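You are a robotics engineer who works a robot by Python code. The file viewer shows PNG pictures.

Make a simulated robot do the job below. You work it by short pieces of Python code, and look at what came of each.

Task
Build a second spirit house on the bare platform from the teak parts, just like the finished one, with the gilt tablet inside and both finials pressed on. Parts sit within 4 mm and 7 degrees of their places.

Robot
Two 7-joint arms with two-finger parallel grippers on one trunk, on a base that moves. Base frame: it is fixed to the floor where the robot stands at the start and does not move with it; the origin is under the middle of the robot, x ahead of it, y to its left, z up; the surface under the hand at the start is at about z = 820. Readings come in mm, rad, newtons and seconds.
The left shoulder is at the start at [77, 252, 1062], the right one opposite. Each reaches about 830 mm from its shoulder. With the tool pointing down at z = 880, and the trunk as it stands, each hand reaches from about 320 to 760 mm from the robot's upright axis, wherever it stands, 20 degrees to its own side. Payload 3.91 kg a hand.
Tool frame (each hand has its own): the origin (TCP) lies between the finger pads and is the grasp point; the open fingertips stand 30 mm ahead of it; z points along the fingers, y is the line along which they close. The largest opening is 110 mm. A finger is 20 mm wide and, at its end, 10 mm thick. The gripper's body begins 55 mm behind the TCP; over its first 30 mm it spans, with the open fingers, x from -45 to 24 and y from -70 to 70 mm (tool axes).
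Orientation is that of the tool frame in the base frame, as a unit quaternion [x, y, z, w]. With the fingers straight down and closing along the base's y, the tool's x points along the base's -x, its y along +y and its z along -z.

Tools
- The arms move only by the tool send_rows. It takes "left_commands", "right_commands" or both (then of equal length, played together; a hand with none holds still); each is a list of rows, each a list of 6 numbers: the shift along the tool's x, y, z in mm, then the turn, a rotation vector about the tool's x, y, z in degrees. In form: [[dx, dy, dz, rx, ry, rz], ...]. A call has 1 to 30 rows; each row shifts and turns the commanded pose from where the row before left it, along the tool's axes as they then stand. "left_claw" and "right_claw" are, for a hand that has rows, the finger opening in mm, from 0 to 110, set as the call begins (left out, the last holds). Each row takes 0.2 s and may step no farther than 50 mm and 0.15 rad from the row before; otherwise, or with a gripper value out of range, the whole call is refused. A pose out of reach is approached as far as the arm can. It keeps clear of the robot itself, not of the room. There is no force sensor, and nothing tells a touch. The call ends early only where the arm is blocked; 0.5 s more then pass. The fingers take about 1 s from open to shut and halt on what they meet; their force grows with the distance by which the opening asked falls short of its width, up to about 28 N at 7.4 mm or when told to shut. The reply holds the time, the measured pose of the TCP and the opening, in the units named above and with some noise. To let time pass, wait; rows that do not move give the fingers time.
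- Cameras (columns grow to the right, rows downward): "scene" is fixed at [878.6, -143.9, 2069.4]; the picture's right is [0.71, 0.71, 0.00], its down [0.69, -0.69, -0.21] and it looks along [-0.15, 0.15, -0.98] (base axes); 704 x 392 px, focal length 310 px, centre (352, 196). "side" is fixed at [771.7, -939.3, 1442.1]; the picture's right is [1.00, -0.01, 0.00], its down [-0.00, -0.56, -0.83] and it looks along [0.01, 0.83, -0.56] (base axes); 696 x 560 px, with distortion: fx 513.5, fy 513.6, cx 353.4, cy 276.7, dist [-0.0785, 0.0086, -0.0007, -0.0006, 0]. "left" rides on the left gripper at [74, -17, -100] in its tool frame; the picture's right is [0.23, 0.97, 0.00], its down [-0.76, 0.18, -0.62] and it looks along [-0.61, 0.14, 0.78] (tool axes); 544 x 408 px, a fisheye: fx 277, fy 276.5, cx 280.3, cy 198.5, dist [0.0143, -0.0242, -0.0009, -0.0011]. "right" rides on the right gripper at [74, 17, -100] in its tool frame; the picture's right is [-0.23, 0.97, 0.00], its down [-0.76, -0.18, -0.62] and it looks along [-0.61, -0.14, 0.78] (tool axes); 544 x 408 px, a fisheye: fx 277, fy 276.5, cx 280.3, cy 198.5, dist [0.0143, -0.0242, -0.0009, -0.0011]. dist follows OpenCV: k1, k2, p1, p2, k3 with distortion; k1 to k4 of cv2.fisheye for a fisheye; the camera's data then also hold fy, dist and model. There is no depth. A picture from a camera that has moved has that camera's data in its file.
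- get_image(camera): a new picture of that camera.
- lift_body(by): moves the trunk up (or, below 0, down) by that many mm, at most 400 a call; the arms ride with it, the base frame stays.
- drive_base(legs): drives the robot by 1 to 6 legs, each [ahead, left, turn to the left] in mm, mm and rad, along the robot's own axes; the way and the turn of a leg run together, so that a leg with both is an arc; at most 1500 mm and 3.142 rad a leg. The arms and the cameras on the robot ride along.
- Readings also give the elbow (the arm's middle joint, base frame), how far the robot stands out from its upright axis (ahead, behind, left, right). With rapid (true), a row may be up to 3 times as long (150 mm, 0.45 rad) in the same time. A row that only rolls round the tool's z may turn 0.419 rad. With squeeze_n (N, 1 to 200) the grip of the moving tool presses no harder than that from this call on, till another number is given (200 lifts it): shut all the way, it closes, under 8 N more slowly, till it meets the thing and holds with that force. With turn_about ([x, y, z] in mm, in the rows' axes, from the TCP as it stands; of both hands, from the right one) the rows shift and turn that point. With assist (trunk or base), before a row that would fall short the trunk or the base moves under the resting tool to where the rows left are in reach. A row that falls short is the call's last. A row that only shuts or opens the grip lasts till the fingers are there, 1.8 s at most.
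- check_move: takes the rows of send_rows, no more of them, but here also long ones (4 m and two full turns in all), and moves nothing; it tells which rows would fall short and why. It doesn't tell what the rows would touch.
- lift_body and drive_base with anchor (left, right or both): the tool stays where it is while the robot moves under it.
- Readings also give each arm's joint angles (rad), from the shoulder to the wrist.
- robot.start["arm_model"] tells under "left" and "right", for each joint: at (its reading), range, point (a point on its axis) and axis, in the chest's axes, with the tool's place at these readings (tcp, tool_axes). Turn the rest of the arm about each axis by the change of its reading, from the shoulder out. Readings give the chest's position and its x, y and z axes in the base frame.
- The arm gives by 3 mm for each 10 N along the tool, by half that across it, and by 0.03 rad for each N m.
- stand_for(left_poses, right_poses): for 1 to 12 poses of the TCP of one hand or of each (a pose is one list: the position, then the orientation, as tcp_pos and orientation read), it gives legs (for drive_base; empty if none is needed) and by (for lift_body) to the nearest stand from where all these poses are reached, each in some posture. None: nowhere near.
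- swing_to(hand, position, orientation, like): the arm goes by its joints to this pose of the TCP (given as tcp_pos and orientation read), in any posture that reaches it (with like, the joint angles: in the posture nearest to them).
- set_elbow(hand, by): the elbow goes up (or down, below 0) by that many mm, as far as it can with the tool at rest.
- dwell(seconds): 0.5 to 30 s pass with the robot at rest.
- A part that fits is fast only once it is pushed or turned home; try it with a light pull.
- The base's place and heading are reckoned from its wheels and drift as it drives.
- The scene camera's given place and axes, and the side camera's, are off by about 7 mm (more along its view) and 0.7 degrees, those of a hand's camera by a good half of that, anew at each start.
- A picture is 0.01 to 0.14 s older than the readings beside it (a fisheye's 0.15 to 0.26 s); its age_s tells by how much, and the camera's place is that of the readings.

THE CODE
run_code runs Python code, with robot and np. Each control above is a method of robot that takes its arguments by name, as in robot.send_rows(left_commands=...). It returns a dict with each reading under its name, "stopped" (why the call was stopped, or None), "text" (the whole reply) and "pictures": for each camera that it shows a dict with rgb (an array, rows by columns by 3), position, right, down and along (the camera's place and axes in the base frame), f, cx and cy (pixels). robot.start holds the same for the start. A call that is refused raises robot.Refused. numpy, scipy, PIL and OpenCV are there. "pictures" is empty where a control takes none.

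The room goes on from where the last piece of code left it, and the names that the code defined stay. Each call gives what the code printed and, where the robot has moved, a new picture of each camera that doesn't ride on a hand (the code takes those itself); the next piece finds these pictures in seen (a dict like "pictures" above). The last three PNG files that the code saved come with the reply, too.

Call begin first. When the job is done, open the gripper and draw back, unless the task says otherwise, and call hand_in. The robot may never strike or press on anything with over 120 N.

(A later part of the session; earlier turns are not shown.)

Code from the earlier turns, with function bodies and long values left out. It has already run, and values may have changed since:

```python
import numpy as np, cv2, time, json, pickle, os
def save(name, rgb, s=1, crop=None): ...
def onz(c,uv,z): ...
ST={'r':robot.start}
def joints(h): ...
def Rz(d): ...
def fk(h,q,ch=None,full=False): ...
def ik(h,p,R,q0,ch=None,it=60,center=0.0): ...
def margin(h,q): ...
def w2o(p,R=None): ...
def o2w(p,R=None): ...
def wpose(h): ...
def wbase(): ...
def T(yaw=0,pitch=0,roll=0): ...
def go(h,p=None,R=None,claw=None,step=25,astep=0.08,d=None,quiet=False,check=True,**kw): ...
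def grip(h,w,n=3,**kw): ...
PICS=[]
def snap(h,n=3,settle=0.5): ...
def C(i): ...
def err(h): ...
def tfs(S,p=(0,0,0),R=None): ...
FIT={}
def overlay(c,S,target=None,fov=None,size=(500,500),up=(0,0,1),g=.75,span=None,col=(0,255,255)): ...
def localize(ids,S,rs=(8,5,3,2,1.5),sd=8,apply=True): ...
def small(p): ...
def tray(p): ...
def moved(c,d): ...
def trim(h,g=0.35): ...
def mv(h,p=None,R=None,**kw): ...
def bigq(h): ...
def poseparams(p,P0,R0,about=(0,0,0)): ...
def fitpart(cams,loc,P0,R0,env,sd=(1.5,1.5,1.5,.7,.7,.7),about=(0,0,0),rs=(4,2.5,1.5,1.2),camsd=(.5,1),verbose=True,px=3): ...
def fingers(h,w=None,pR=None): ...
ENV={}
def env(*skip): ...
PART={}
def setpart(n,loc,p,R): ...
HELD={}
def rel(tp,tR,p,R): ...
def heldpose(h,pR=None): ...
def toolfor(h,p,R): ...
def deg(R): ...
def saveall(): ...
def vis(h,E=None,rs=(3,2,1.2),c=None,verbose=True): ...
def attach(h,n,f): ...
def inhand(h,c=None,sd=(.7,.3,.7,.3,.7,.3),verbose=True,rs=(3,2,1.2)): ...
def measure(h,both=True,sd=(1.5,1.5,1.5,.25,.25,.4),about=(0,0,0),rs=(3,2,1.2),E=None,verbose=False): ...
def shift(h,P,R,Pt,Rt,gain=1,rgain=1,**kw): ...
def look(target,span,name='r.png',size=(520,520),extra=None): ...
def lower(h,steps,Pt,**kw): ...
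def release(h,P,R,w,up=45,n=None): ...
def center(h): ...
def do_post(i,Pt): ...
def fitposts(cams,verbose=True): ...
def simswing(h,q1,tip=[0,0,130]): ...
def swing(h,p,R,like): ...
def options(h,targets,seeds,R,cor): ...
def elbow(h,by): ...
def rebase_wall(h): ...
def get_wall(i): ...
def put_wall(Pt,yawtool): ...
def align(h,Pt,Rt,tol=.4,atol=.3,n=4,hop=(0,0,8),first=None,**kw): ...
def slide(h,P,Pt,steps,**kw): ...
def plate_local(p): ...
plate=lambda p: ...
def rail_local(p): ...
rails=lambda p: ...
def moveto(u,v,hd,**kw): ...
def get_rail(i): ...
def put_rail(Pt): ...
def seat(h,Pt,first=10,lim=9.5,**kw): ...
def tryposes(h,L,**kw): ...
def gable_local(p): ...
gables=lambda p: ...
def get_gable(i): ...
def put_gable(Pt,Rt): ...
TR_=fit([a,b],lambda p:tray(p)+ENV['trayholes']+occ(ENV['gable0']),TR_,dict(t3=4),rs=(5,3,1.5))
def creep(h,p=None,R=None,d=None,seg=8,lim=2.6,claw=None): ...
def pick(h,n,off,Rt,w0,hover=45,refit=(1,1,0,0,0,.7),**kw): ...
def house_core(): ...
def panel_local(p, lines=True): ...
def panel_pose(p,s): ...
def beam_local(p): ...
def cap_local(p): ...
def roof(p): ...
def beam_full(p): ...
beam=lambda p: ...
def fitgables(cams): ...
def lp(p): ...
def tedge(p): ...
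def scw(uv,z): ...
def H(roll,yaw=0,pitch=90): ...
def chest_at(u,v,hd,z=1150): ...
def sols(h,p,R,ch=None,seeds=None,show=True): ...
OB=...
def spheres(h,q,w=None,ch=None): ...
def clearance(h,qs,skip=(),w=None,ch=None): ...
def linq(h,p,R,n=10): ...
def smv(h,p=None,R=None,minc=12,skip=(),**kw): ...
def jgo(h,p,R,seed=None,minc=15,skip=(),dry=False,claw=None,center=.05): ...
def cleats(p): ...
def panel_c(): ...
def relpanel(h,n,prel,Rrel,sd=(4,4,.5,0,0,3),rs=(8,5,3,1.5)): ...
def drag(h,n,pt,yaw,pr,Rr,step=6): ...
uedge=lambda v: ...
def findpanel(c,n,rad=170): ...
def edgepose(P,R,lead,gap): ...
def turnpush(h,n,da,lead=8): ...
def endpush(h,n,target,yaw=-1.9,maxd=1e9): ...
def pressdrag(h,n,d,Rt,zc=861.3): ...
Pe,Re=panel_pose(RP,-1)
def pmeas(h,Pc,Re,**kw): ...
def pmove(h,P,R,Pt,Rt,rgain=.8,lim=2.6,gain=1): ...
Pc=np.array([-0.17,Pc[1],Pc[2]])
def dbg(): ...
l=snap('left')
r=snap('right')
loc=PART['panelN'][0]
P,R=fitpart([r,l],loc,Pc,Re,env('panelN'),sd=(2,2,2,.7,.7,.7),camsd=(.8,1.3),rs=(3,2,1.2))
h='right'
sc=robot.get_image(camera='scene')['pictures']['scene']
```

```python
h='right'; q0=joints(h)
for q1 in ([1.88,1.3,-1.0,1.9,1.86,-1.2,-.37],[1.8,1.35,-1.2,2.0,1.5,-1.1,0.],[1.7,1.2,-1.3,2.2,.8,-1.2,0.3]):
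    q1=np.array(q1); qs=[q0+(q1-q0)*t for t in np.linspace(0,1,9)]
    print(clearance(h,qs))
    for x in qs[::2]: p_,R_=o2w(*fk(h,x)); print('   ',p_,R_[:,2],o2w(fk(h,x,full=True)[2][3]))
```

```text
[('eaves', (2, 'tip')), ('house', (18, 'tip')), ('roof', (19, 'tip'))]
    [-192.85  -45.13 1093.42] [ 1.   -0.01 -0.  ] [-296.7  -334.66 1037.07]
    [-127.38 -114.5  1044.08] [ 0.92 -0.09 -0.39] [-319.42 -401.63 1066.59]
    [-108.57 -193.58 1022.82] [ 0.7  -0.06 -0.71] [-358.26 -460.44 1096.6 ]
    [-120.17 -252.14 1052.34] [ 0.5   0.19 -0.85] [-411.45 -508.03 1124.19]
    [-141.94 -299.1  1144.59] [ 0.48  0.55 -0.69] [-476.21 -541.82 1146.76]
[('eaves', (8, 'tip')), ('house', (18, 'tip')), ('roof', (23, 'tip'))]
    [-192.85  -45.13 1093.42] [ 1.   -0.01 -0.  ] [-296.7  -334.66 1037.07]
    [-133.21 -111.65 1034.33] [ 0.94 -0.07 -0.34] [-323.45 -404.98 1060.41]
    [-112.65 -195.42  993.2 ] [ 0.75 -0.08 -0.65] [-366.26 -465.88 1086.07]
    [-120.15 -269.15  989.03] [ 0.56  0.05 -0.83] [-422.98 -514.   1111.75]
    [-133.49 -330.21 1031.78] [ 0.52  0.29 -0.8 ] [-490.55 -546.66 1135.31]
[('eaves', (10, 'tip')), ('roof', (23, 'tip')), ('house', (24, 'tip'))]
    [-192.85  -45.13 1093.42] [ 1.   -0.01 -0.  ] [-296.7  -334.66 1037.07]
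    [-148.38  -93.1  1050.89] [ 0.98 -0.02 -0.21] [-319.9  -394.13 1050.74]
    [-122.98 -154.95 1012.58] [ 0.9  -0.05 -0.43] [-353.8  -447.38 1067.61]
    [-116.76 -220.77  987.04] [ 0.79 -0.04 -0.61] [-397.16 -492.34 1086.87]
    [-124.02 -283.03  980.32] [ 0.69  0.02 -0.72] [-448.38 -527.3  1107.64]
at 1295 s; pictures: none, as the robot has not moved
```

```python
b=wbase()
for q1 in ([1.5,1.4,-0.8,2.2,1.86,-1.4,-.37],[1.3,1.3,-0.6,2.2,1.86,-1.5,-.37],[1.2,1.2,-0.7,2.3,1.8,-1.5,-.3],[1.0,1.0,-0.6,2.3,1.8,-1.5,-.3],[1.5,1.45,-1.1,2.25,1.7,-1.5,-.3]):
    q1=np.array(q1); p_,R_,pts,_=fk(h,q1,full=True); p_,R_=o2w(p_,R_)
    ch=chest_at(-520,60,10); p2,R2,pts2,_=fk(h,q1,ch,True)
    print(q1,'rel',p_-[b[0],b[1],0],R_[:,2],'| at stand',o2w(p2),'wrist',o2w(pts2[5]),'elbow',o2w(pts2[3]),clearance(h,[q1],ch=ch))
```

```text
[ 1.5   1.4  -0.8   2.2   1.86 -1.4  -0.37] rel [ 398.63 -301.81 1036.88] [ 0.14  0.43 -0.89] | at stand [ -74.35 -173.89 1030.48] wrist [ -87.54 -259.35 1199.68] elbow [-284.15 -483.6  1120.37] [('mhouse', (49, 'body')), ('mroof', (49, 'body')), ('eaves', (55, 'tip'))]
[ 1.3   1.3  -0.6   2.2   1.86 -1.5  -0.37] rel [ 387.9  -284.65 1023.48] [ 0.05  0.46 -0.89] | at stand [ -87.76 -158.71 1017.1 ] wrist [ -82.34 -245.75 1185.92] elbow [-268.33 -472.53 1089.93] [('eaves', (47, 'tip')), ('mhouse', (50, 'body')), ('house', (51, 'tip'))]
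[ 1.2  1.2 -0.7  2.3  1.8 -1.5 -0.3] rel [ 341.09 -236.76  961.2 ] [-0.14  0.45 -0.88] | at stand [-141.9  -119.1   954.94] wrist [-101.26 -198.31 1122.81] elbow [-255.19 -457.05 1055.  ] [('deck', (-11, 'tip')), ('eaves', (13, 'body')), ('house', (26, 'body'))]
[ 1.   1.  -0.6  2.3  1.8 -1.5 -0.3] rel [ 315.31 -177.31  938.92] [-0.28  0.58 -0.76] | at stand [-177.06  -64.65  932.73] wrist [-106.71 -165.13 1077.85] elbow [-249.97 -423.34  988.21] [('house', (-20, 'body')), ('deck', (-13, 'finger')), ('eaves', (0, 'wrist'))]
[ 1.5   1.45 -1.1   2.25  1.7  -1.5  -0.3 ] rel [ 345.46 -340.75  937.4 ] [-0.1   0.19 -0.98] | at stand [-120.72 -221.01  931.14] wrist [ -96.13 -254.23 1116.6 ] elbow [-296.73 -488.72 1119.63] [('mdeck', (40, 'body')), ('mbase', (54, 'tip')), ('mhouse', (71, 'body'))]
at 1295 s; pictures: none, as the robot has not moved
```

```python
for q1 in ([2.4,1.2,-1.0,1.9,1.86,-1.3,-.37],[2.3,1.3,-1.0,2.0,1.86,-1.3,-.37],[2.2,1.3,-0.8,2.0,1.86,-1.4,-.37]):
    q1=np.array(q1); p_,R_,pts,_=fk(h,q1,full=True); p_,R_=o2w(p_,R_)
    ch=chest_at(-520,60,10); p2,R2,pts2,_=fk(h,q1,ch,True)
    print(q1,'rel',p_-[b[0],b[1],0],R_[:,2],'| at stand',o2w(p2),'wrist',o2w(pts2[5]),'elbow',o2w(pts2[3]),clearance(h,[q1],ch=ch))
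    qs=[q0+(q1-q0)*t for t in np.linspace(0,1,9)]
    print('  path',clearance(h,qs), 'from back',clearance(h,qs,ch=chest_at(-740,20,0)))
```

```text
[ 2.4   1.2  -1.    1.9   1.86 -1.3  -0.37] rel [ 454.21 -283.52 1354.34] [ 0.68  0.56 -0.47] | at stand [ -21.66 -146.67 1347.77] wrist [-132.12 -273.   1436.91] elbow [-238.6  -451.94 1209.13] [('mfin', (131, 'cam')), ('ridge', (178, 'tip')), ('mroof', (185, 'cam'))]
  path [('eaves', (3, 'tip')), ('roof', (16, 'tip')), ('ridge', (36, 'tip'))] from back [('eaves', (72, 'tip')), ('roof', (85, 'tip')), ('house', (96, 'tip'))]
[ 2.3   1.3  -1.    2.    1.86 -1.3  -0.37] rel [ 449.35 -299.83 1298.56] [ 0.66  0.52 -0.55] | at stand [ -23.95 -163.58 1292.01] wrist [-131.07 -280.95 1396.2 ] elbow [-259.48 -468.71 1187.65] [('mfin', (114, 'cam')), ('ridge', (146, 'tip')), ('mroof', (153, 'tip'))]
  path [('eaves', (0, 'tip')), ('roof', (19, 'tip')), ('house', (39, 'tip'))] from back [('eaves', (79, 'tip')), ('roof', (94, 'tip')), ('house', (99, 'tip'))]
[ 2.2   1.3  -0.8   2.    1.86 -1.4  -0.37] rel [ 429.8  -313.18 1315.02] [ 0.67  0.51 -0.54] | at stand [ -41.03 -179.92 1308.52] wrist [-151.38 -295.38 1411.47] elbow [-259.55 -469.74 1180.97] [('mfin', (135, 'cam')), ('mroof', (163, 'tip')), ('ridge', (170, 'tip'))]
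  path [('eaves', (8, 'tip')), ('roof', (20, 'tip')), ('ridge', (44, 'tip'))] from back [('eaves', (80, 'tip')), ('roof', (97, 'tip')), ('house', (103, 'tip'))]
at 1295 s; pictures: none, as the robot has not moved
```

```python
moveto(-755,40,0)
q1=np.array([2.3,1.3,-1.0,2.0,1.86,-1.3,-.37]); p_,R_=o2w(*fk('right',q1))
jgo('right',p_,R_,seed=q1,minc=50,center=0,claw=110)
```

```text
drive None [72.3, -261.0, 0.343] chest [114.4, -246.7, 1154.9]
base [-762.71   41.41   -0.06]
plan [ 2.3   1.3  -1.    2.    1.86 -1.3  -0.37] rows 47 clear [('eaves', (92, 'tip')), ('roof', (104, 'tip')), ('house', (114, 'tip'))]
r [-309.61 -265.6  1298.2 ] q [ 1.97  1.19 -0.58  2.    1.76 -1.46 -0.34] elbow [-561.12 -514.87 1163.8 ]
at 1307 s; pictures: scene, side
```

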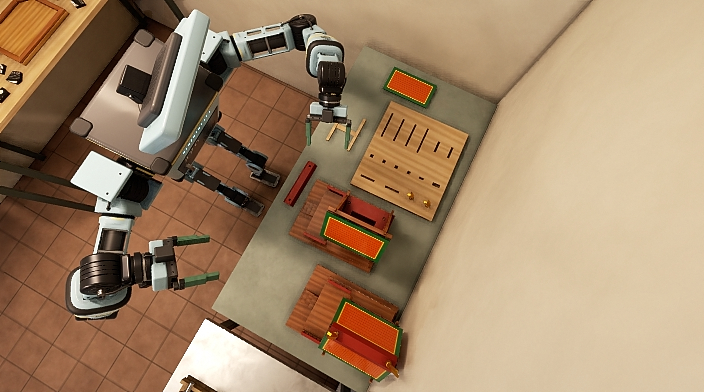

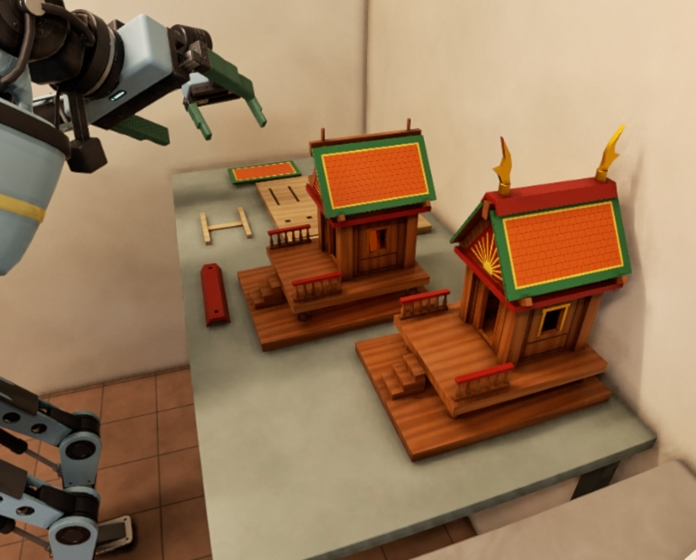

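```python
moveto(-525,60,10)
h='left'
print(wpose('left')[0],wpose('right')[0],clearance('right',[joints('right')]))
l=snap('left'); r=snap('right'); p=localize([l['id'],r['id']],env())
save('c.png',np.hstack([l['rgb'],r['rgb']]))
for p_,R_ in (([-60,480,1050.],T(10,10)),):
    qs=linq(h,np.array(p_),R_,6)
    for x in qs: print(x,margin(h,x).min().round(2))
    print(clearance(h,qs))
```

```text
drive None [292.1, -164.3, 0.524] chest [325.9, -142.4, 1153.7]
base [-523.18   58.31   10.31]
[ -11.13  318.46 1143.6 ] [ -29.41 -161.29 1298.8 ] [('mfin', (119, 'cam')), ('ridge', (123, 'tip')), ('roof', (147, 'tip'))]
fit n=1355 med=0.17 | u=-2.60(0.3) v=1.92(0.4) yaw=0.12(0.0) z=-0.32(0.3)
[ 1.91  0.92 -1.05  1.79  1.77 -1.25 -0.14] 0.72
[ 1.95  0.97 -1.11  1.83  1.69 -1.31  0.08] 0.68
[ 1.98  1.   -1.16  1.85  1.63 -1.4   0.27] 0.61
[ 2.    1.01 -1.21  1.84  1.57 -1.5   0.45] 0.51
[ 2.02  1.01 -1.26  1.82  1.54 -1.61  0.6 ] 0.4
[ 2.03  1.01 -1.3   1.77  1.51 -1.71  0.74] 0.3
[('wallL', (102, 'elbow')), ('tray', (174, 'tip')), ('eaves', (187, 'tip'))]
at 1311 s; pictures: scene, side, c.png
```

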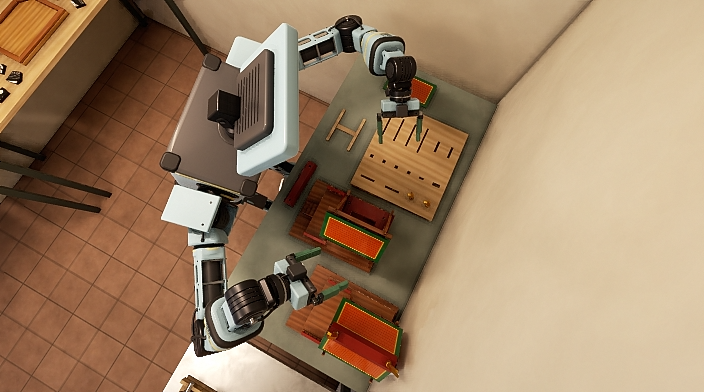

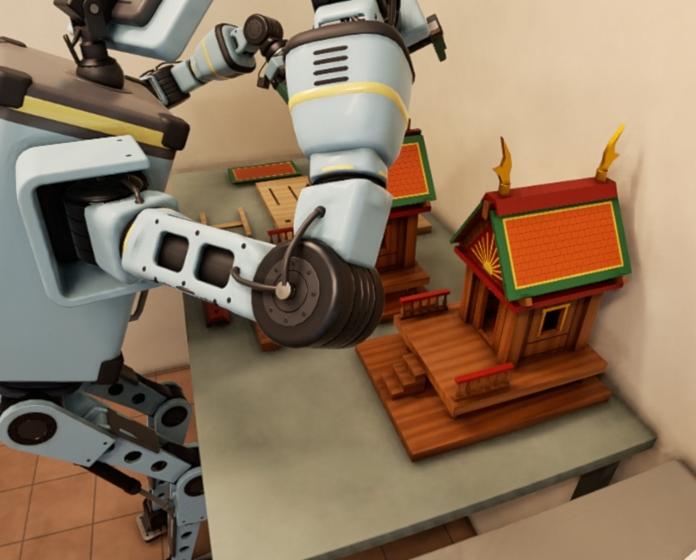

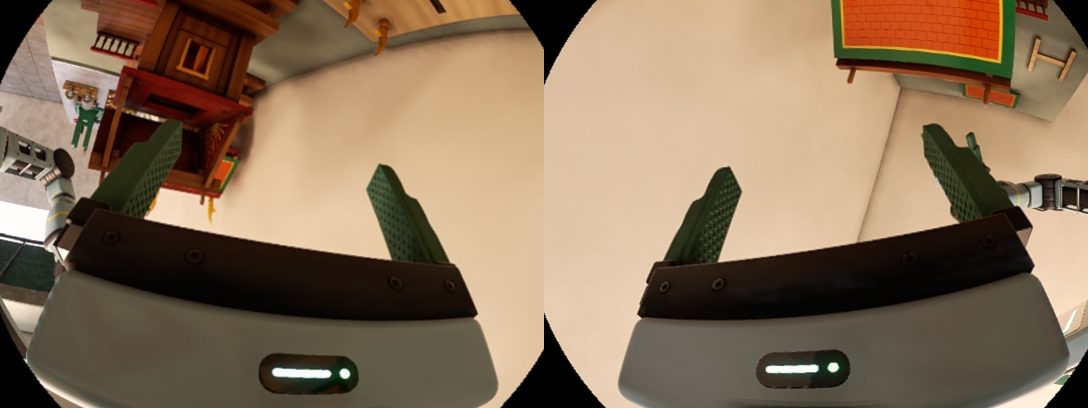

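```python
smv(h,np.array([-60,480,1040.]),T(10,10),minc=40); bigq(h)
smv(h,np.array([-66,670,960.]),T(88),minc=30); bigq(h)
f=vis(h)
P,R=findpanel(snap(h),'panelF')
look(P,330,size=(700,700)); save('c.png',PICS[-1]['rgb'])
```

```text
l [ -59.89  480.62 1039.6 ] q [ 1.97  1.   -1.26  1.77  1.47 -1.71  0.74] clear ('wallL', (101, 'elbow'))
l q [ 1.97  1.   -1.26  1.77  1.47 -1.71  0.74] elbow [-357.51  613.37 1146.5 ]
l [-65.45 668.88 960.4 ] q [ 1.87  1.05 -1.31  1.19  1.45 -1.66  1.48] clear ('wallL', (58, 'wrist'))
l q [ 1.87  1.05 -1.31  1.19  1.45 -1.66  1.48] elbow [-370.54  619.98 1125.4 ]
vis 436 n 499 med 0.19 dp [-0.12  0.41  0.66 -0.75  0.11  0.69] vs cmd [-0.27  0.43  0.66] [-0.05  0.07  0.11]
panelF [-66.35 680.1  828.4 ] yaw -1.70 n 500 med 0.21 cleats in by 201.0
at 1321 s; pictures: scene, side, r.png, c.png
```

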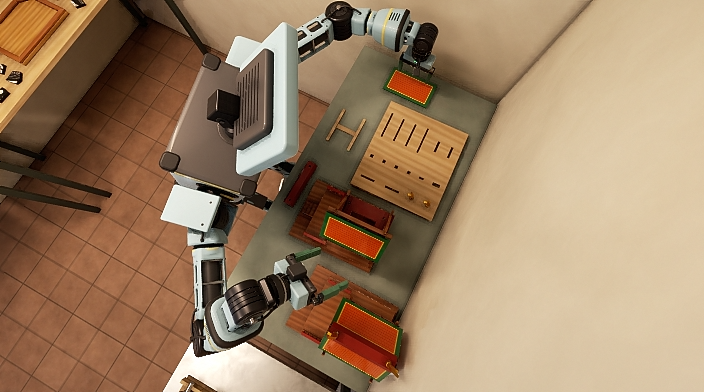

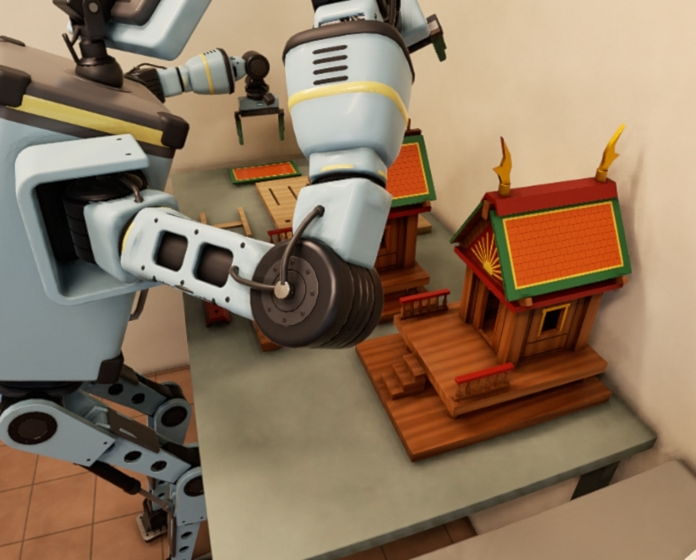

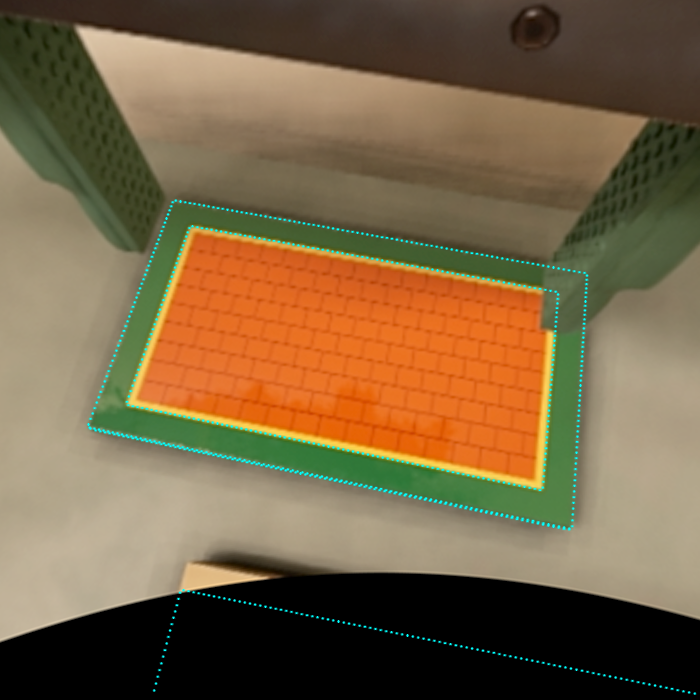

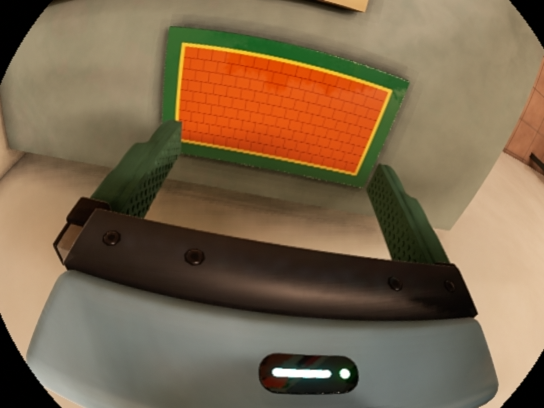

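```python
print('tray corner',onz(C(len(PICS)-1),[366,11],842.5))
OB['tray']=([-116,176,800],[246,582,843])
P,R=pressdrag(h,'panelF',(-100,-3),T(90)); bigq(h)
look(P,330,size=(600,600))
```

```text
tray corner [-113.37  577.16  842.5 ]
l [-65.75 678.97 893.3 ] q [ 1.74  1.03 -1.31  1.12  1.44 -1.52  1.43] clear ('table', (40, 'tip'))
vis 438 n 575 med 0.23 dp [ 0.18 -0.06  0.2  -1.11  0.69 -1.42] vs cmd [ 0.48 -0.6  -0.37] [-0.09  0.13 -0.23]
give [-0.15  1.12  2.7 ]
panelF [-147.18  677.09  828.4 ] yaw -1.80 n 527 med 0.21 cleats in by 120.3
overhang -91.38351771620654
l q [ 1.74  1.38 -1.22  1.58  1.52 -1.64  1.56] elbow [-475.61  652.88 1128.9 ]
at 1337 s; pictures: scene, side, r.png
```

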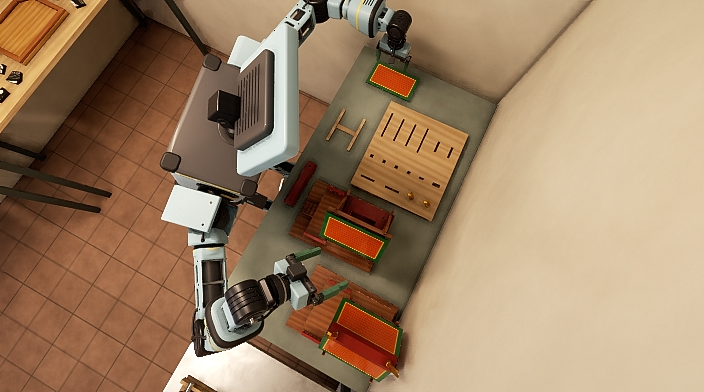

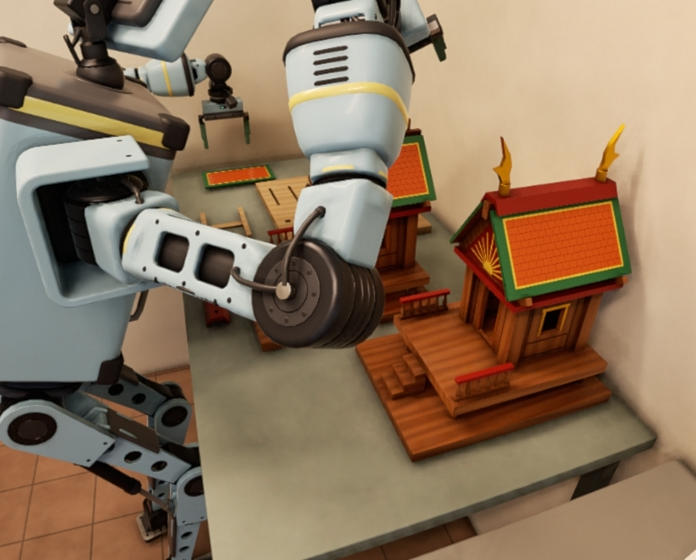

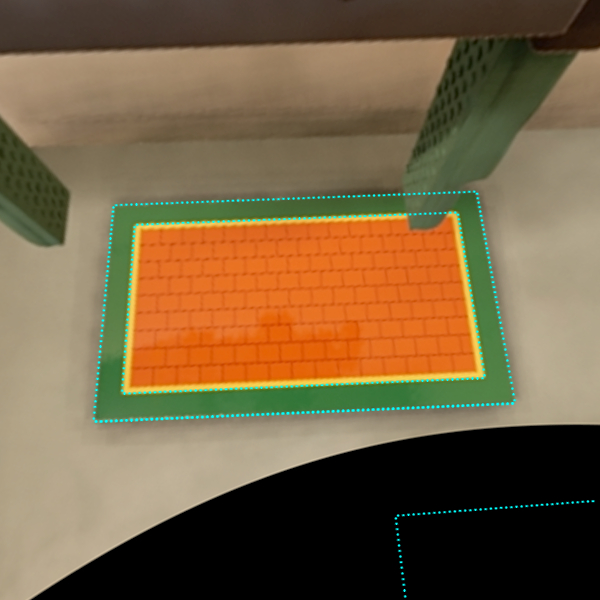

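```python
P,R=pressdrag(h,'panelF',(-88,-18),T(90),zc=860.5); bigq(h)
look(P,330,size=(600,600))
```

```text
l [-145.7   676.88  893.5 ] q [ 1.7   1.3  -1.34  1.48  1.49 -1.48  1.53] clear ('table', (40, 'tip'))
vis 440 n 595 med 0.22 dp [ 0.28  0.19  0.33 -0.96  0.95 -0.79] vs cmd [0.85 0.7  0.74] [-0.14  0.18 -0.1 ]
give [0.18 0.35 3.83]
panelF [-237.6   658.43  828.4 ] yaw -1.67 n 484 med 0.17 cleats in by 30.4
overhang -1.5906559392709028
l q [ 1.63  1.61 -1.18  1.85  1.58 -1.56  1.61] elbow [-545.72  649.46 1149.4 ]
at 1352 s; pictures: scene, side, r.png
```

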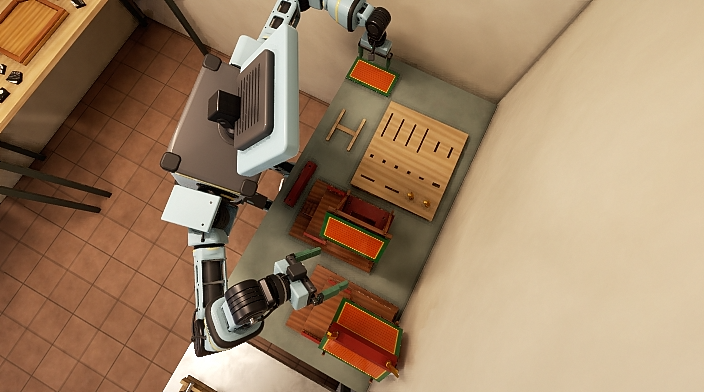

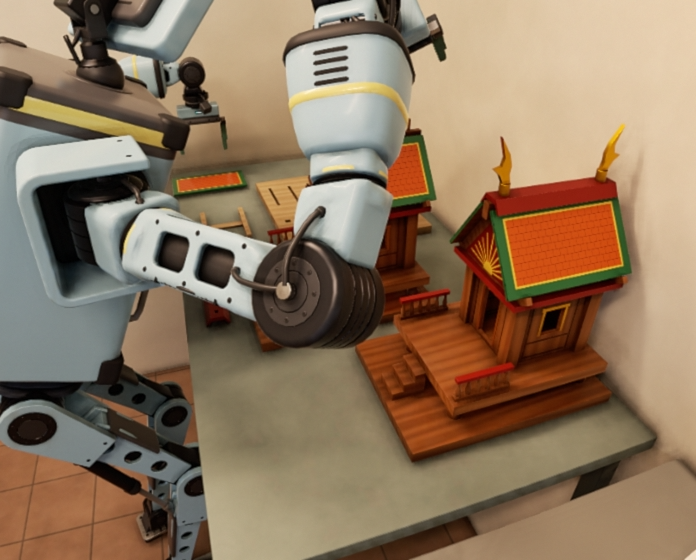

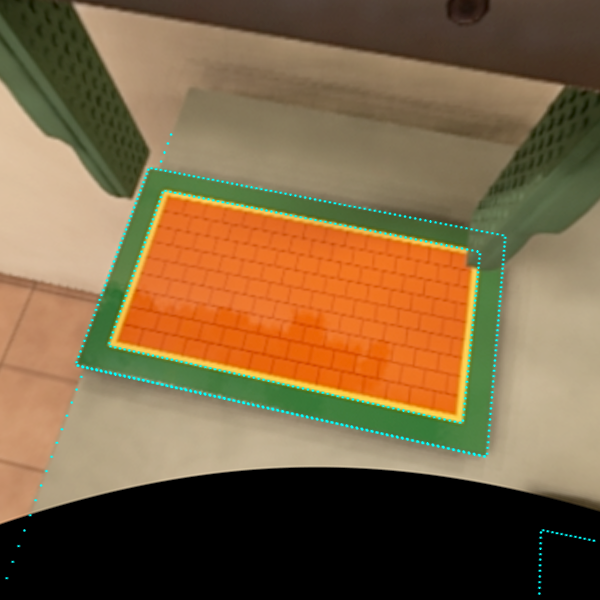

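```python
P,R=pressdrag(h,'panelF',(-2,-85),T(90),zc=860.5); bigq(h)
look(P,380,size=(600,600))
```

```text
l [-239.1   657.83  892.8 ] q [ 1.52  1.59 -1.26  1.84  1.53 -1.38  1.62] clear ('table', (40, 'tip'))
vis 442 n 575 med 0.24 dp [ 0.73 -0.1   0.11 -0.35  0.42 -1.87] vs cmd [-0.53  0.33  0.18] [ 0.   -0.07  0.11]
give [-0.15  2.12  3.34]
panelF [-239.12  572.67  828.4 ] yaw -1.65 n 598 med 0.17 cleats in by 31.8
overhang -2.9776536280537584
l q [ 1.56  1.58 -1.09  2.12  1.58 -1.58  1.9 ] elbow [-539.57  650.32 1148.7 ]
at 1367 s; pictures: scene, side, r.png
```

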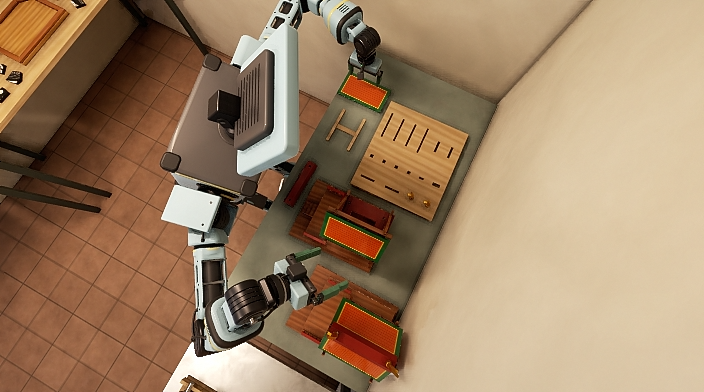

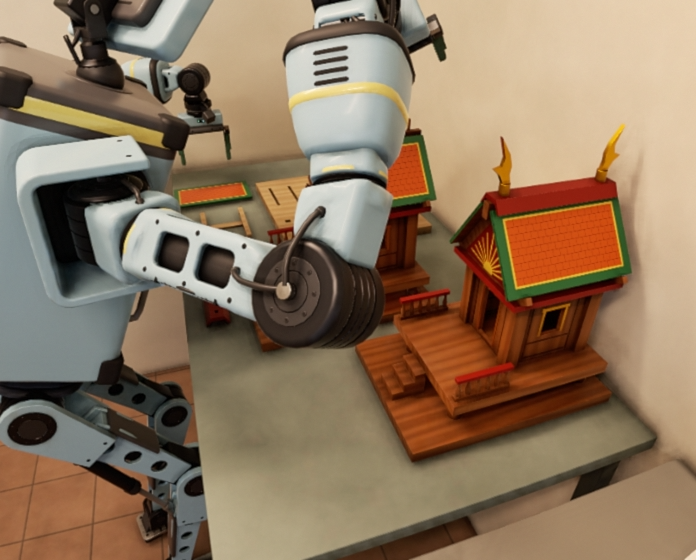

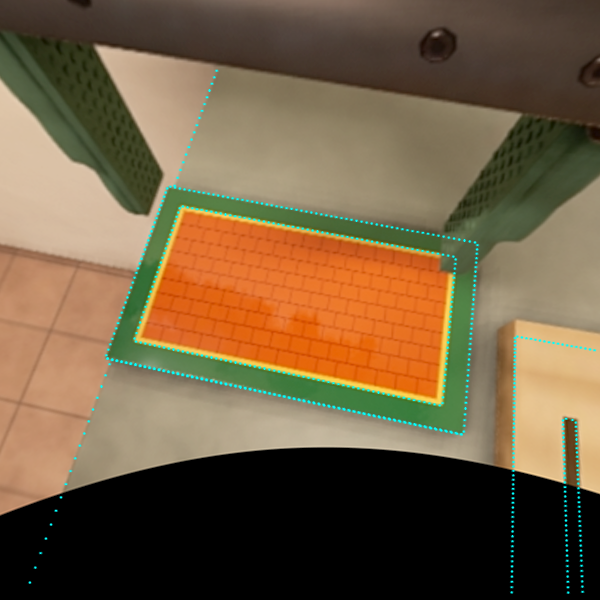

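```python
TR_['t3']=577.0; ENV['tray']=tray(TR_) if 'tray' in ENV and False else ENV['tray']
P,R=pressdrag(h,'panelF',(-25,0.7),T(90),zc=860.6); bigq(h)
look(P,330,size=(600,600))
```

```text
l [-239.62  571.49  894.5 ] q [ 1.44  1.56 -1.18  2.09  1.47 -1.41  1.91] clear ('table', (40, 'tip'))
vis 444 n 654 med 0.17 dp [ 0.7  -0.43 -0.03 -0.22  0.58 -0.95] vs cmd [ 0.06 -0.62  0.19] [0.02 0.1  0.03]
give [1.68 0.59 3.33]
panelF [-264.3   573.76  828.4 ] yaw -1.66 n 578 med 0.17 cleats in by 6.6
overhang 22.238194292200205
l q [ 1.46  1.68 -1.03  2.18  1.6  -1.52  1.88] elbow [-566.09  647.24 1163.1 ]
at 1380 s; pictures: scene, side, r.png
```

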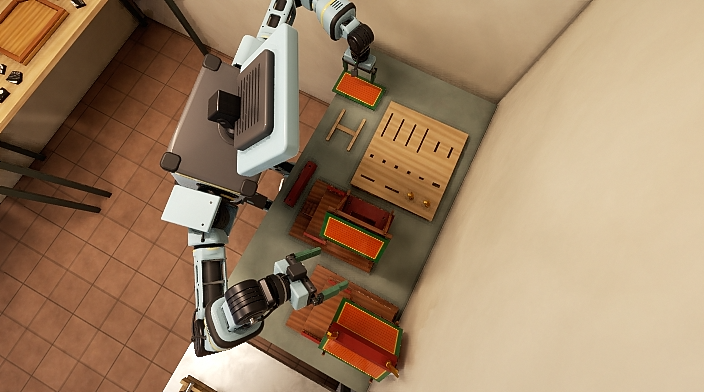

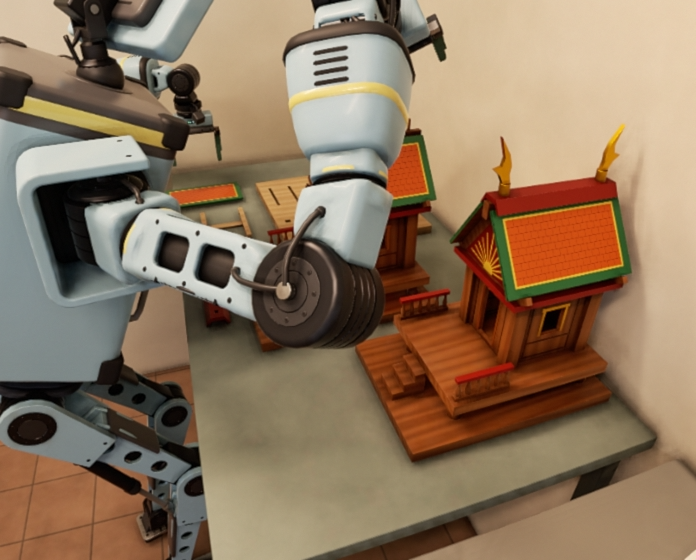

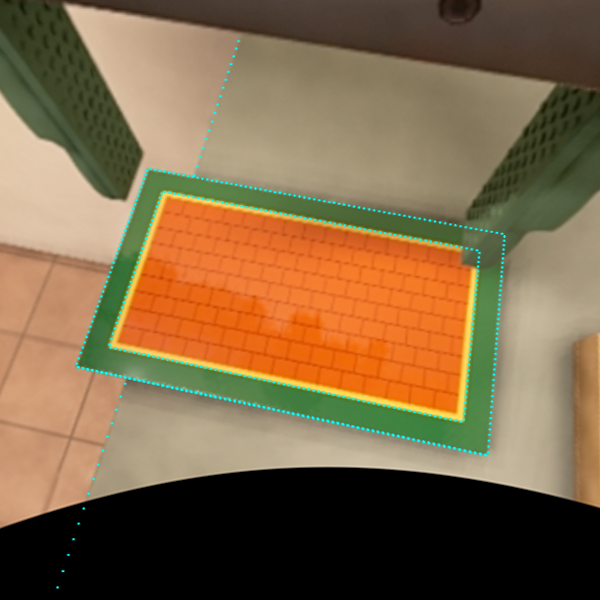

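```python
GO=np.array([-118,0,2.85]); loc,P,R=PART['panelF']
pg=P+R@GO; Rg=R@H(90); print(pg)
for st in ((-870,100,0),(-900,100,5),(-930,100,0),(-900,60,10),(-950,150,0),(-980,120,10)):
    ch=chest_at(*st); print(st)
    for d in ([0,0,0],[-45,0,0],[0,0,150]):
        q,e1,e2=ik('left',*w2o(pg+d,Rg),[1.5,1.2,-1.6,2.3,0,-1.3,0.3],ch,center=.05)
        print('  ',q,'%.1f m %.2f'%(e1,margin('left',q).min()),o2w(fk('left',q,ch,True)[2][3]))
```

```text
[-382.25  577.19  831.25]
(-870, 100, 0)
   [ 1.17  1.37 -1.64  1.76 -1.31 -0.97  1.11] 0.0 m 0.75 [-748.91  672.29 1067.86]
   [ 1.12  1.44 -1.69  1.86 -1.35 -1.07  1.11] 0.0 m 0.66 [-768.49  678.41 1082.63]
   [ 1.47  1.67 -1.6   2.11 -1.04 -0.7   0.89] 0.0 m 0.40 [-814.05  686.18 1142.59]
(-900, 100, 5)
   [ 1.23  1.21 -1.57  1.64 -1.31 -0.81  1.09] 0.0 m 0.87 [-786.21  664.88 1037.83]
   [ 1.19  1.3  -1.61  1.76 -1.33 -0.9   1.08] 0.0 m 0.76 [-810.94  674.59 1053.19]
   [ 1.48  1.46 -1.5   1.98 -0.93 -0.6   0.77] 0.0 m 0.53 [-832.97  687.61 1108.6 ]
(-930, 100, 0)
   [ 1.23  1.26 -1.58  1.61 -1.29 -0.85  1.13] 0.0 m 0.91 [-778.79  659.5  1047.25]
   [ 1.19  1.34 -1.63  1.73 -1.3  -0.94  1.11] 0.0 m 0.79 [-801.77  669.64 1062.79]
   [ 1.49  1.52 -1.52  1.95 -0.95 -0.62  0.83] 0.0 m 0.56 [-829.58  683.   1118.79]
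(-900, 60, 10)
   [ 1.26  1.12 -1.5   1.48 -1.48 -0.68  1.25] 0.0 m 1.03 [-810.77  622.32 1022.91]
   [ 1.23  1.22 -1.56  1.61 -1.47 -0.77  1.22] 0.0 m 0.90 [-838.99  633.71 1039.65]
   [ 1.46  1.35 -1.4   1.83 -1.05 -0.45  0.88] 0.0 m 0.69 [-853.27  647.5  1090.85]
(-950, 150, 0)
   [ 1.25  1.17 -1.57  1.65 -1.16 -0.86  0.95] 0.0 m 0.87 [-777.68  696.92 1031.17]
   [ 1.21  1.26 -1.61  1.78 -1.18 -0.95  0.94] 0.0 m 0.74 [-800.97  709.27 1044.45]
   [ 1.49  1.41 -1.5   1.99 -0.77 -0.7   0.61] 0.0 m 0.52 [-817.77  725.88 1101.37]
(-980, 120, 10)
   [ 1.32  0.88 -1.45  1.33 -1.34 -0.6   1.07] 0.0 m 1.11 [-828.11  644.74  992.12]
   [ 1.29  1.   -1.5   1.5  -1.29 -0.68  1.01] 0.0 m 1.01 [-858.59  664.81 1005.07]
   [ 1.52  1.08 -1.38  1.69 -0.74 -0.46  0.53] 0.0 m 0.83 [-853.91  682.7  1057.8 ]
at 1380 s; pictures: none, as the robot has not moved
```

```python
smv(h,np.array([-130,500,1010.]),T(80,10),minc=30); bigq(h)
moveto(-900,70,5,turn_first=False)
print(wpose('left')[0],wpose('right')[0]); bigq(h)
q1=jgo(h,pg+[-50,-20,130],Rg,seed=[1.46,1.35,-1.4,1.83,-1.05,-.45,.88],dry=True)
q0=joints(h)
for t in np.linspace(0,1,9):
    p_,R_,pts,_=fk(h,q0+(q1-q0)*t,full=True); p_,R_=o2w(p_,R_); print(p_,R_[:,2],o2w(pts[3]))
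```

```text
l [-130.59  498.89 1009.8 ] q [ 1.78  1.1  -1.12  1.97  1.4  -1.92  2.02] clear ('wallL', (65, 'elbow'))
l q [ 1.78  1.1  -1.12  1.97  1.4  -1.92  2.02] elbow [-381.75  629.55 1117.2 ]
drive None [-71.0, -277.0, 0.43] chest [-28.9, -259.5, 1155.4]
base [-900.58   74.66    4.81]
[-465.65  476.22 1009.8 ] [-424.74 -192.94 1298.5 ]
l q [ 1.78  1.1  -1.12  1.98  1.4  -1.92  2.02] elbow [-712.53  627.02 1119.8 ]
plan [ 1.28  1.57 -1.46  2.07 -1.12 -0.71  0.92] rows 53 clear [('wallL', (55, 'elbow')), ('table', (80, 'tip')), ('rest', (154, 'tip'))]
[-464.6   473.64 1009.72] [ 0.05  0.17 -0.98] [-707.2   626.43 1117.46]
[-433.08  520.89  987.24] [ 0.24  0.33 -0.91] [-726.36  634.64 1110.5 ]
[-409.87  567.5   979.61] [ 0.41  0.49 -0.77] [-746.11  641.84 1105.89]
[-394.8   604.65  984.19] [ 0.56  0.61 -0.56] [-766.18  648.01 1103.71]
[-386.9   625.79  995.11] [ 0.7   0.63 -0.34] [-786.27  653.14 1103.98]
[-385.58  628.18 1004.63] [ 0.81  0.57 -0.13] [-806.08  657.23 1106.71]
[-391.41  613.44 1005.12] [0.91 0.41 0.01] [-825.31  660.26 1111.85]
[-406.18  587.11  991.2 ] [0.98 0.2  0.06] [-843.68  662.25 1119.33]
[-432.25  557.19  961.25] [ 1.   -0.03  0.  ] [-860.91  663.18 1129.04]
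at 1385 s; pictures: scene, side
```

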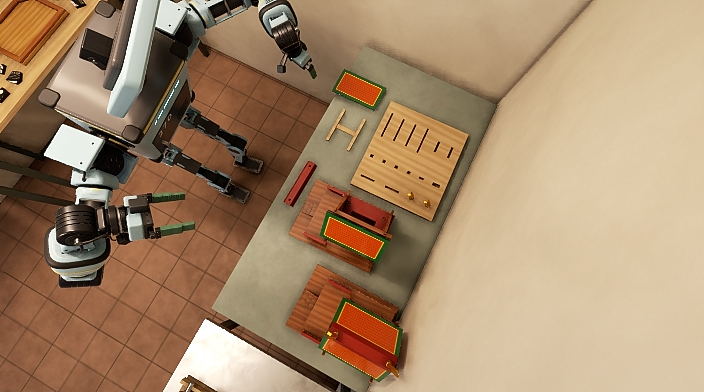

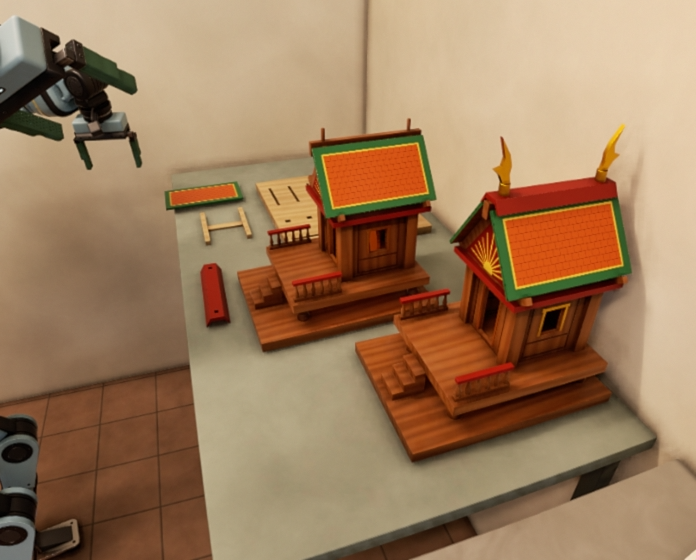

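```python
jgo(h,pg+[-50,-20,130],Rg,seed=[1.46,1.35,-1.4,1.83,-1.05,-.45,.88],claw=30,minc=40)
smv(h,pg+[-55,0,60],Rg,minc=25); bigq(h)
l=snap('left'); r=snap('right'); p=localize([l['id'],r['id']],env())
save('c.png',np.hstack([l['rgb'],r['rgb']]))
save('r.png',np.hstack([overlay(FIT['cams'][0],FIT['S'],P+[0,-60,0],span=420,size=(700,600)),overlay(FIT['cams'][1],FIT['S'],np.array([-100,100,900.]),span=900,size=(700,600))]))
```

```text
plan [ 1.28  1.57 -1.46  2.07 -1.12 -0.71  0.92] rows 53 clear [('wallL', (55, 'elbow')), ('table', (80, 'tip')), ('rest', (154, 'tip'))]
l [-432.57  558.8   960.9 ] q [ 1.4   1.57 -1.57  2.07 -1.12 -0.71  0.92] elbow [-859.98  665.63 1125.7 ]
l [-436.61  577.37  890.3 ] q [ 1.28  1.47 -1.63  1.88 -1.33 -0.83  1.11] clear ('wallL', (53, 'elbow'))
l q [ 1.28  1.47 -1.63  1.88 -1.33 -0.83  1.11] elbow [-837.97  660.04 1100.7 ]
fit n=1418 med=0.24 | u=2.38(0.5) v=-2.10(0.5) yaw=-0.24(0.1) z=0.54(0.3)
at 1399 s; pictures: scene, side, c.png, r.png
```

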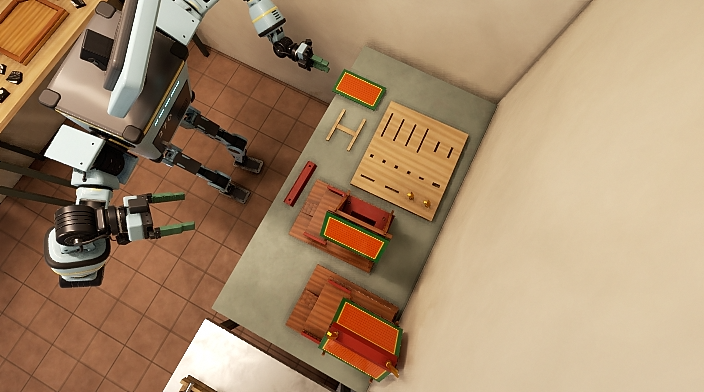

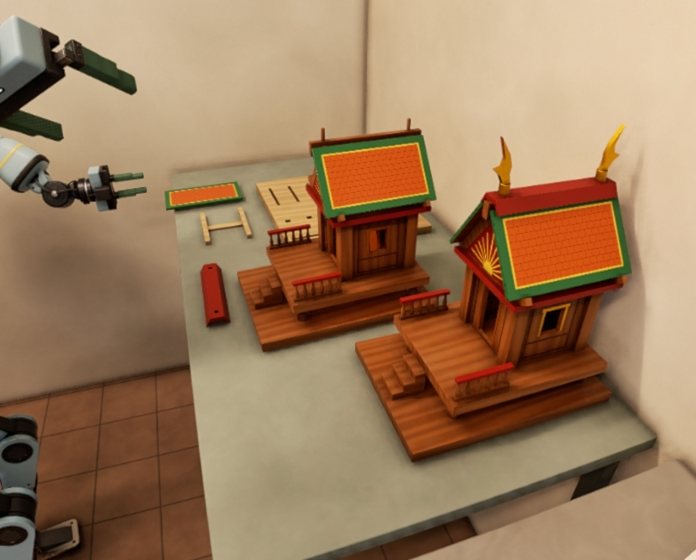

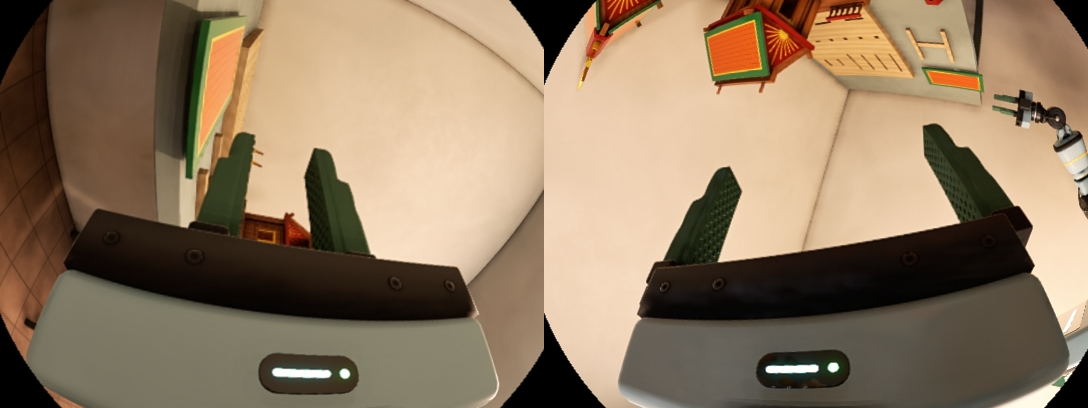

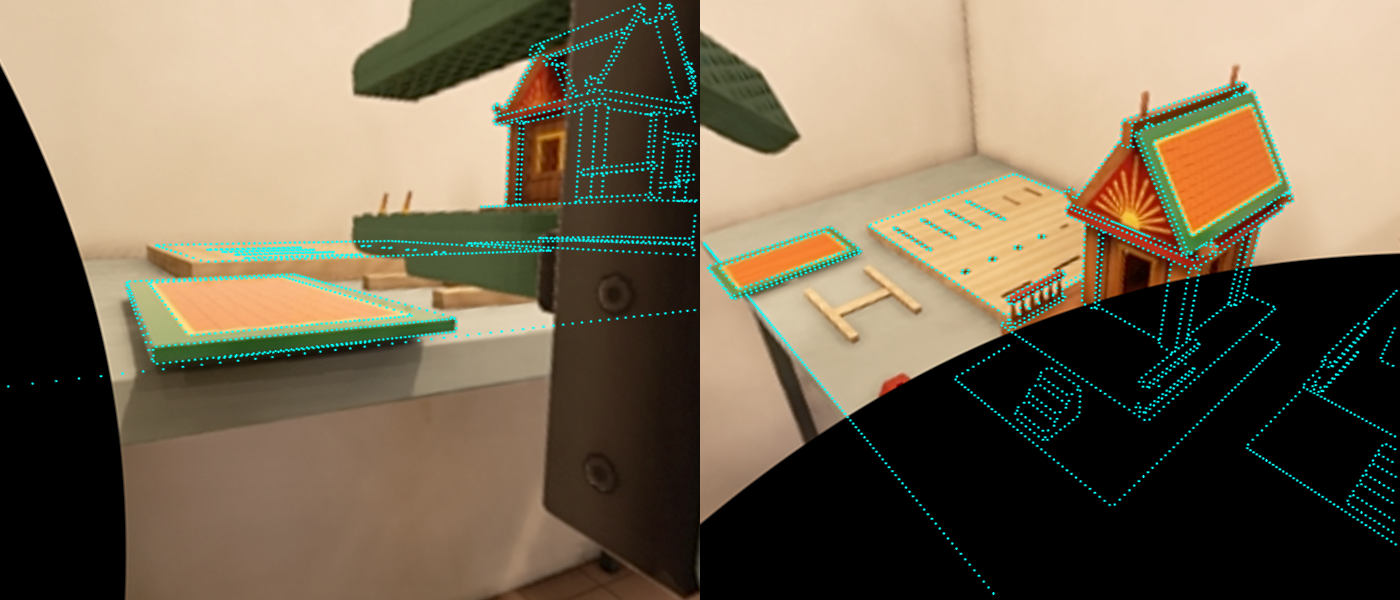

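```python
EP_=ENV['panelF']+ENV['edge']
f=vis(h,EP_)
creep(h,pg+R@[-32,0,25],Rg,seg=20,lim=3.5); f=vis(h,EP_)
creep(h,pg+R@[-25,0,0],Rg,seg=15,lim=3.5); f=vis(h,EP_)
print(R.T@(f['tp']-pg),deg(f['tR']@Rg.T))
save('r.png',overlay(f,EP_,P+[-90,0,0],span=200,size=(800,600)))
```

```text
vis 448 n 310 med 0.25 dp [-0.16 -0.   -0.23 -0.17  0.64  0.2 ] vs cmd [-0.33  0.53  0.68] [-0.03 -0.18  0.03]
vis 449 n 181 med 0.21 dp [ 0.01 -0.06  0.12 -0.01  0.64  0.01] vs cmd [-1.19 -0.21 -0.27] [-0.27  0.19  0.25]
vis 450 n 268 med 0.24 dp [ 0.09  0.55 -0.03 -0.55  0.58  0.21] vs cmd [ 0.02 -0.34  0.03] [ 0.1   0.37 -0.32]
[-24.97  -0.34   0.03] [ 0.1   0.37 -0.32]
at 1408 s; pictures: scene, side, r.png
```

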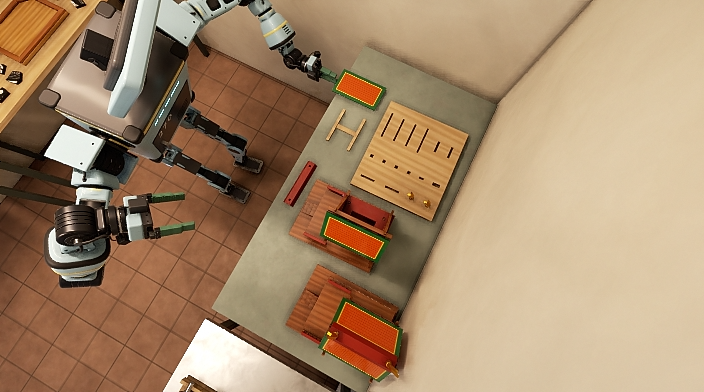

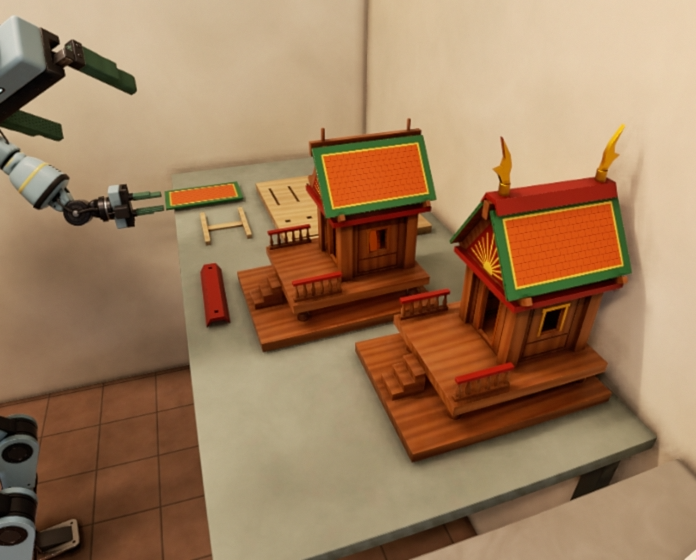

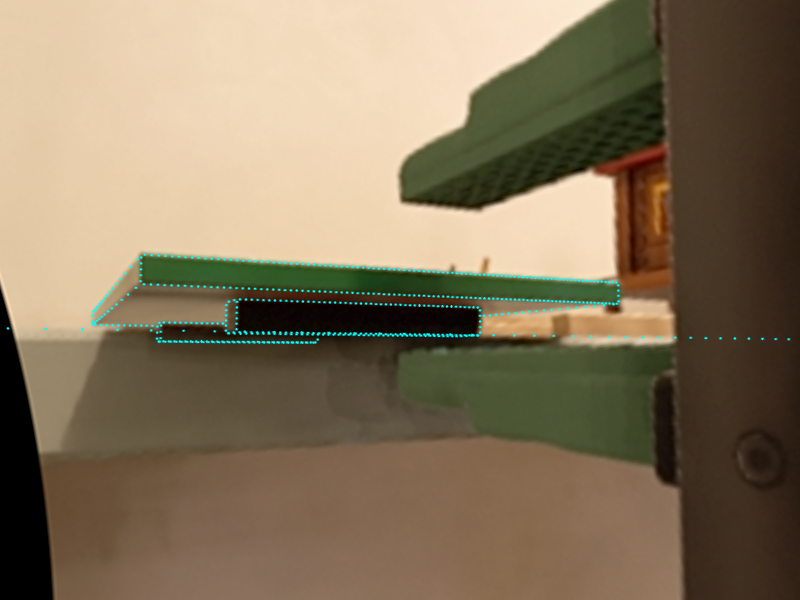

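```python
creep(h,pg+R@[-8,0,0],Rg,lim=3); f=vis(h,EP_)
creep(h,pg+R@[-0.5,0,0.3],Rg,lim=2.6); f=vis(h,EP_); print(R.T@(f['tp']-pg))
w=grip(h,0,3); print('width',w,*err(h)); attach(h,'panelF',f); print(HELD[h][1])
go(h,d=[0,0,12],step=4,quiet=True)
p2,R2,t=inhand(h,sd=(1,1,1,1,1,1)); print(p2,deg(R2@HELD[h][2].T),ST['r']['left_opening'])
c=snap(h); save('r.png',overlay(c,tfs(loc,*(lambda tp,tR:(tp+tR@p2,tR@R2))(c['tp'],c['tR'])),P+[-90,0,10],span=200,size=(800,600)))
```

```text
vis 451 n 274 med 0.25 dp [ 0.34  0.68 -0.03 -0.81 -0.08  0.13] vs cmd [-0.11 -0.41 -0.33] [0.13 0.21 0.25]
vis 452 n 273 med 0.25 dp [ 0.3   0.6   0.2  -0.8   0.03  0.25] vs cmd [-0.39  0.19 -0.03] [0.16 0.2  0.2 ]
[-0.89  0.18  0.27]
width 5.3 [0.2  0.55 0.29] [ 0.17  0.08 -0.36]
[ -0.61  -2.7  118.9 ]
fit n=174 med=0.18 | x=-0.64(0.2) y=0.38(0.2) z=-0.33(0.8) rx=0.41(0.1) ry=0.45(0.2) rz=0.22(0.2)
[ -0.32  -3.18 118.55] [0.41 0.45 0.22] 5.3
at 1417 s; pictures: scene, side, r.png
```

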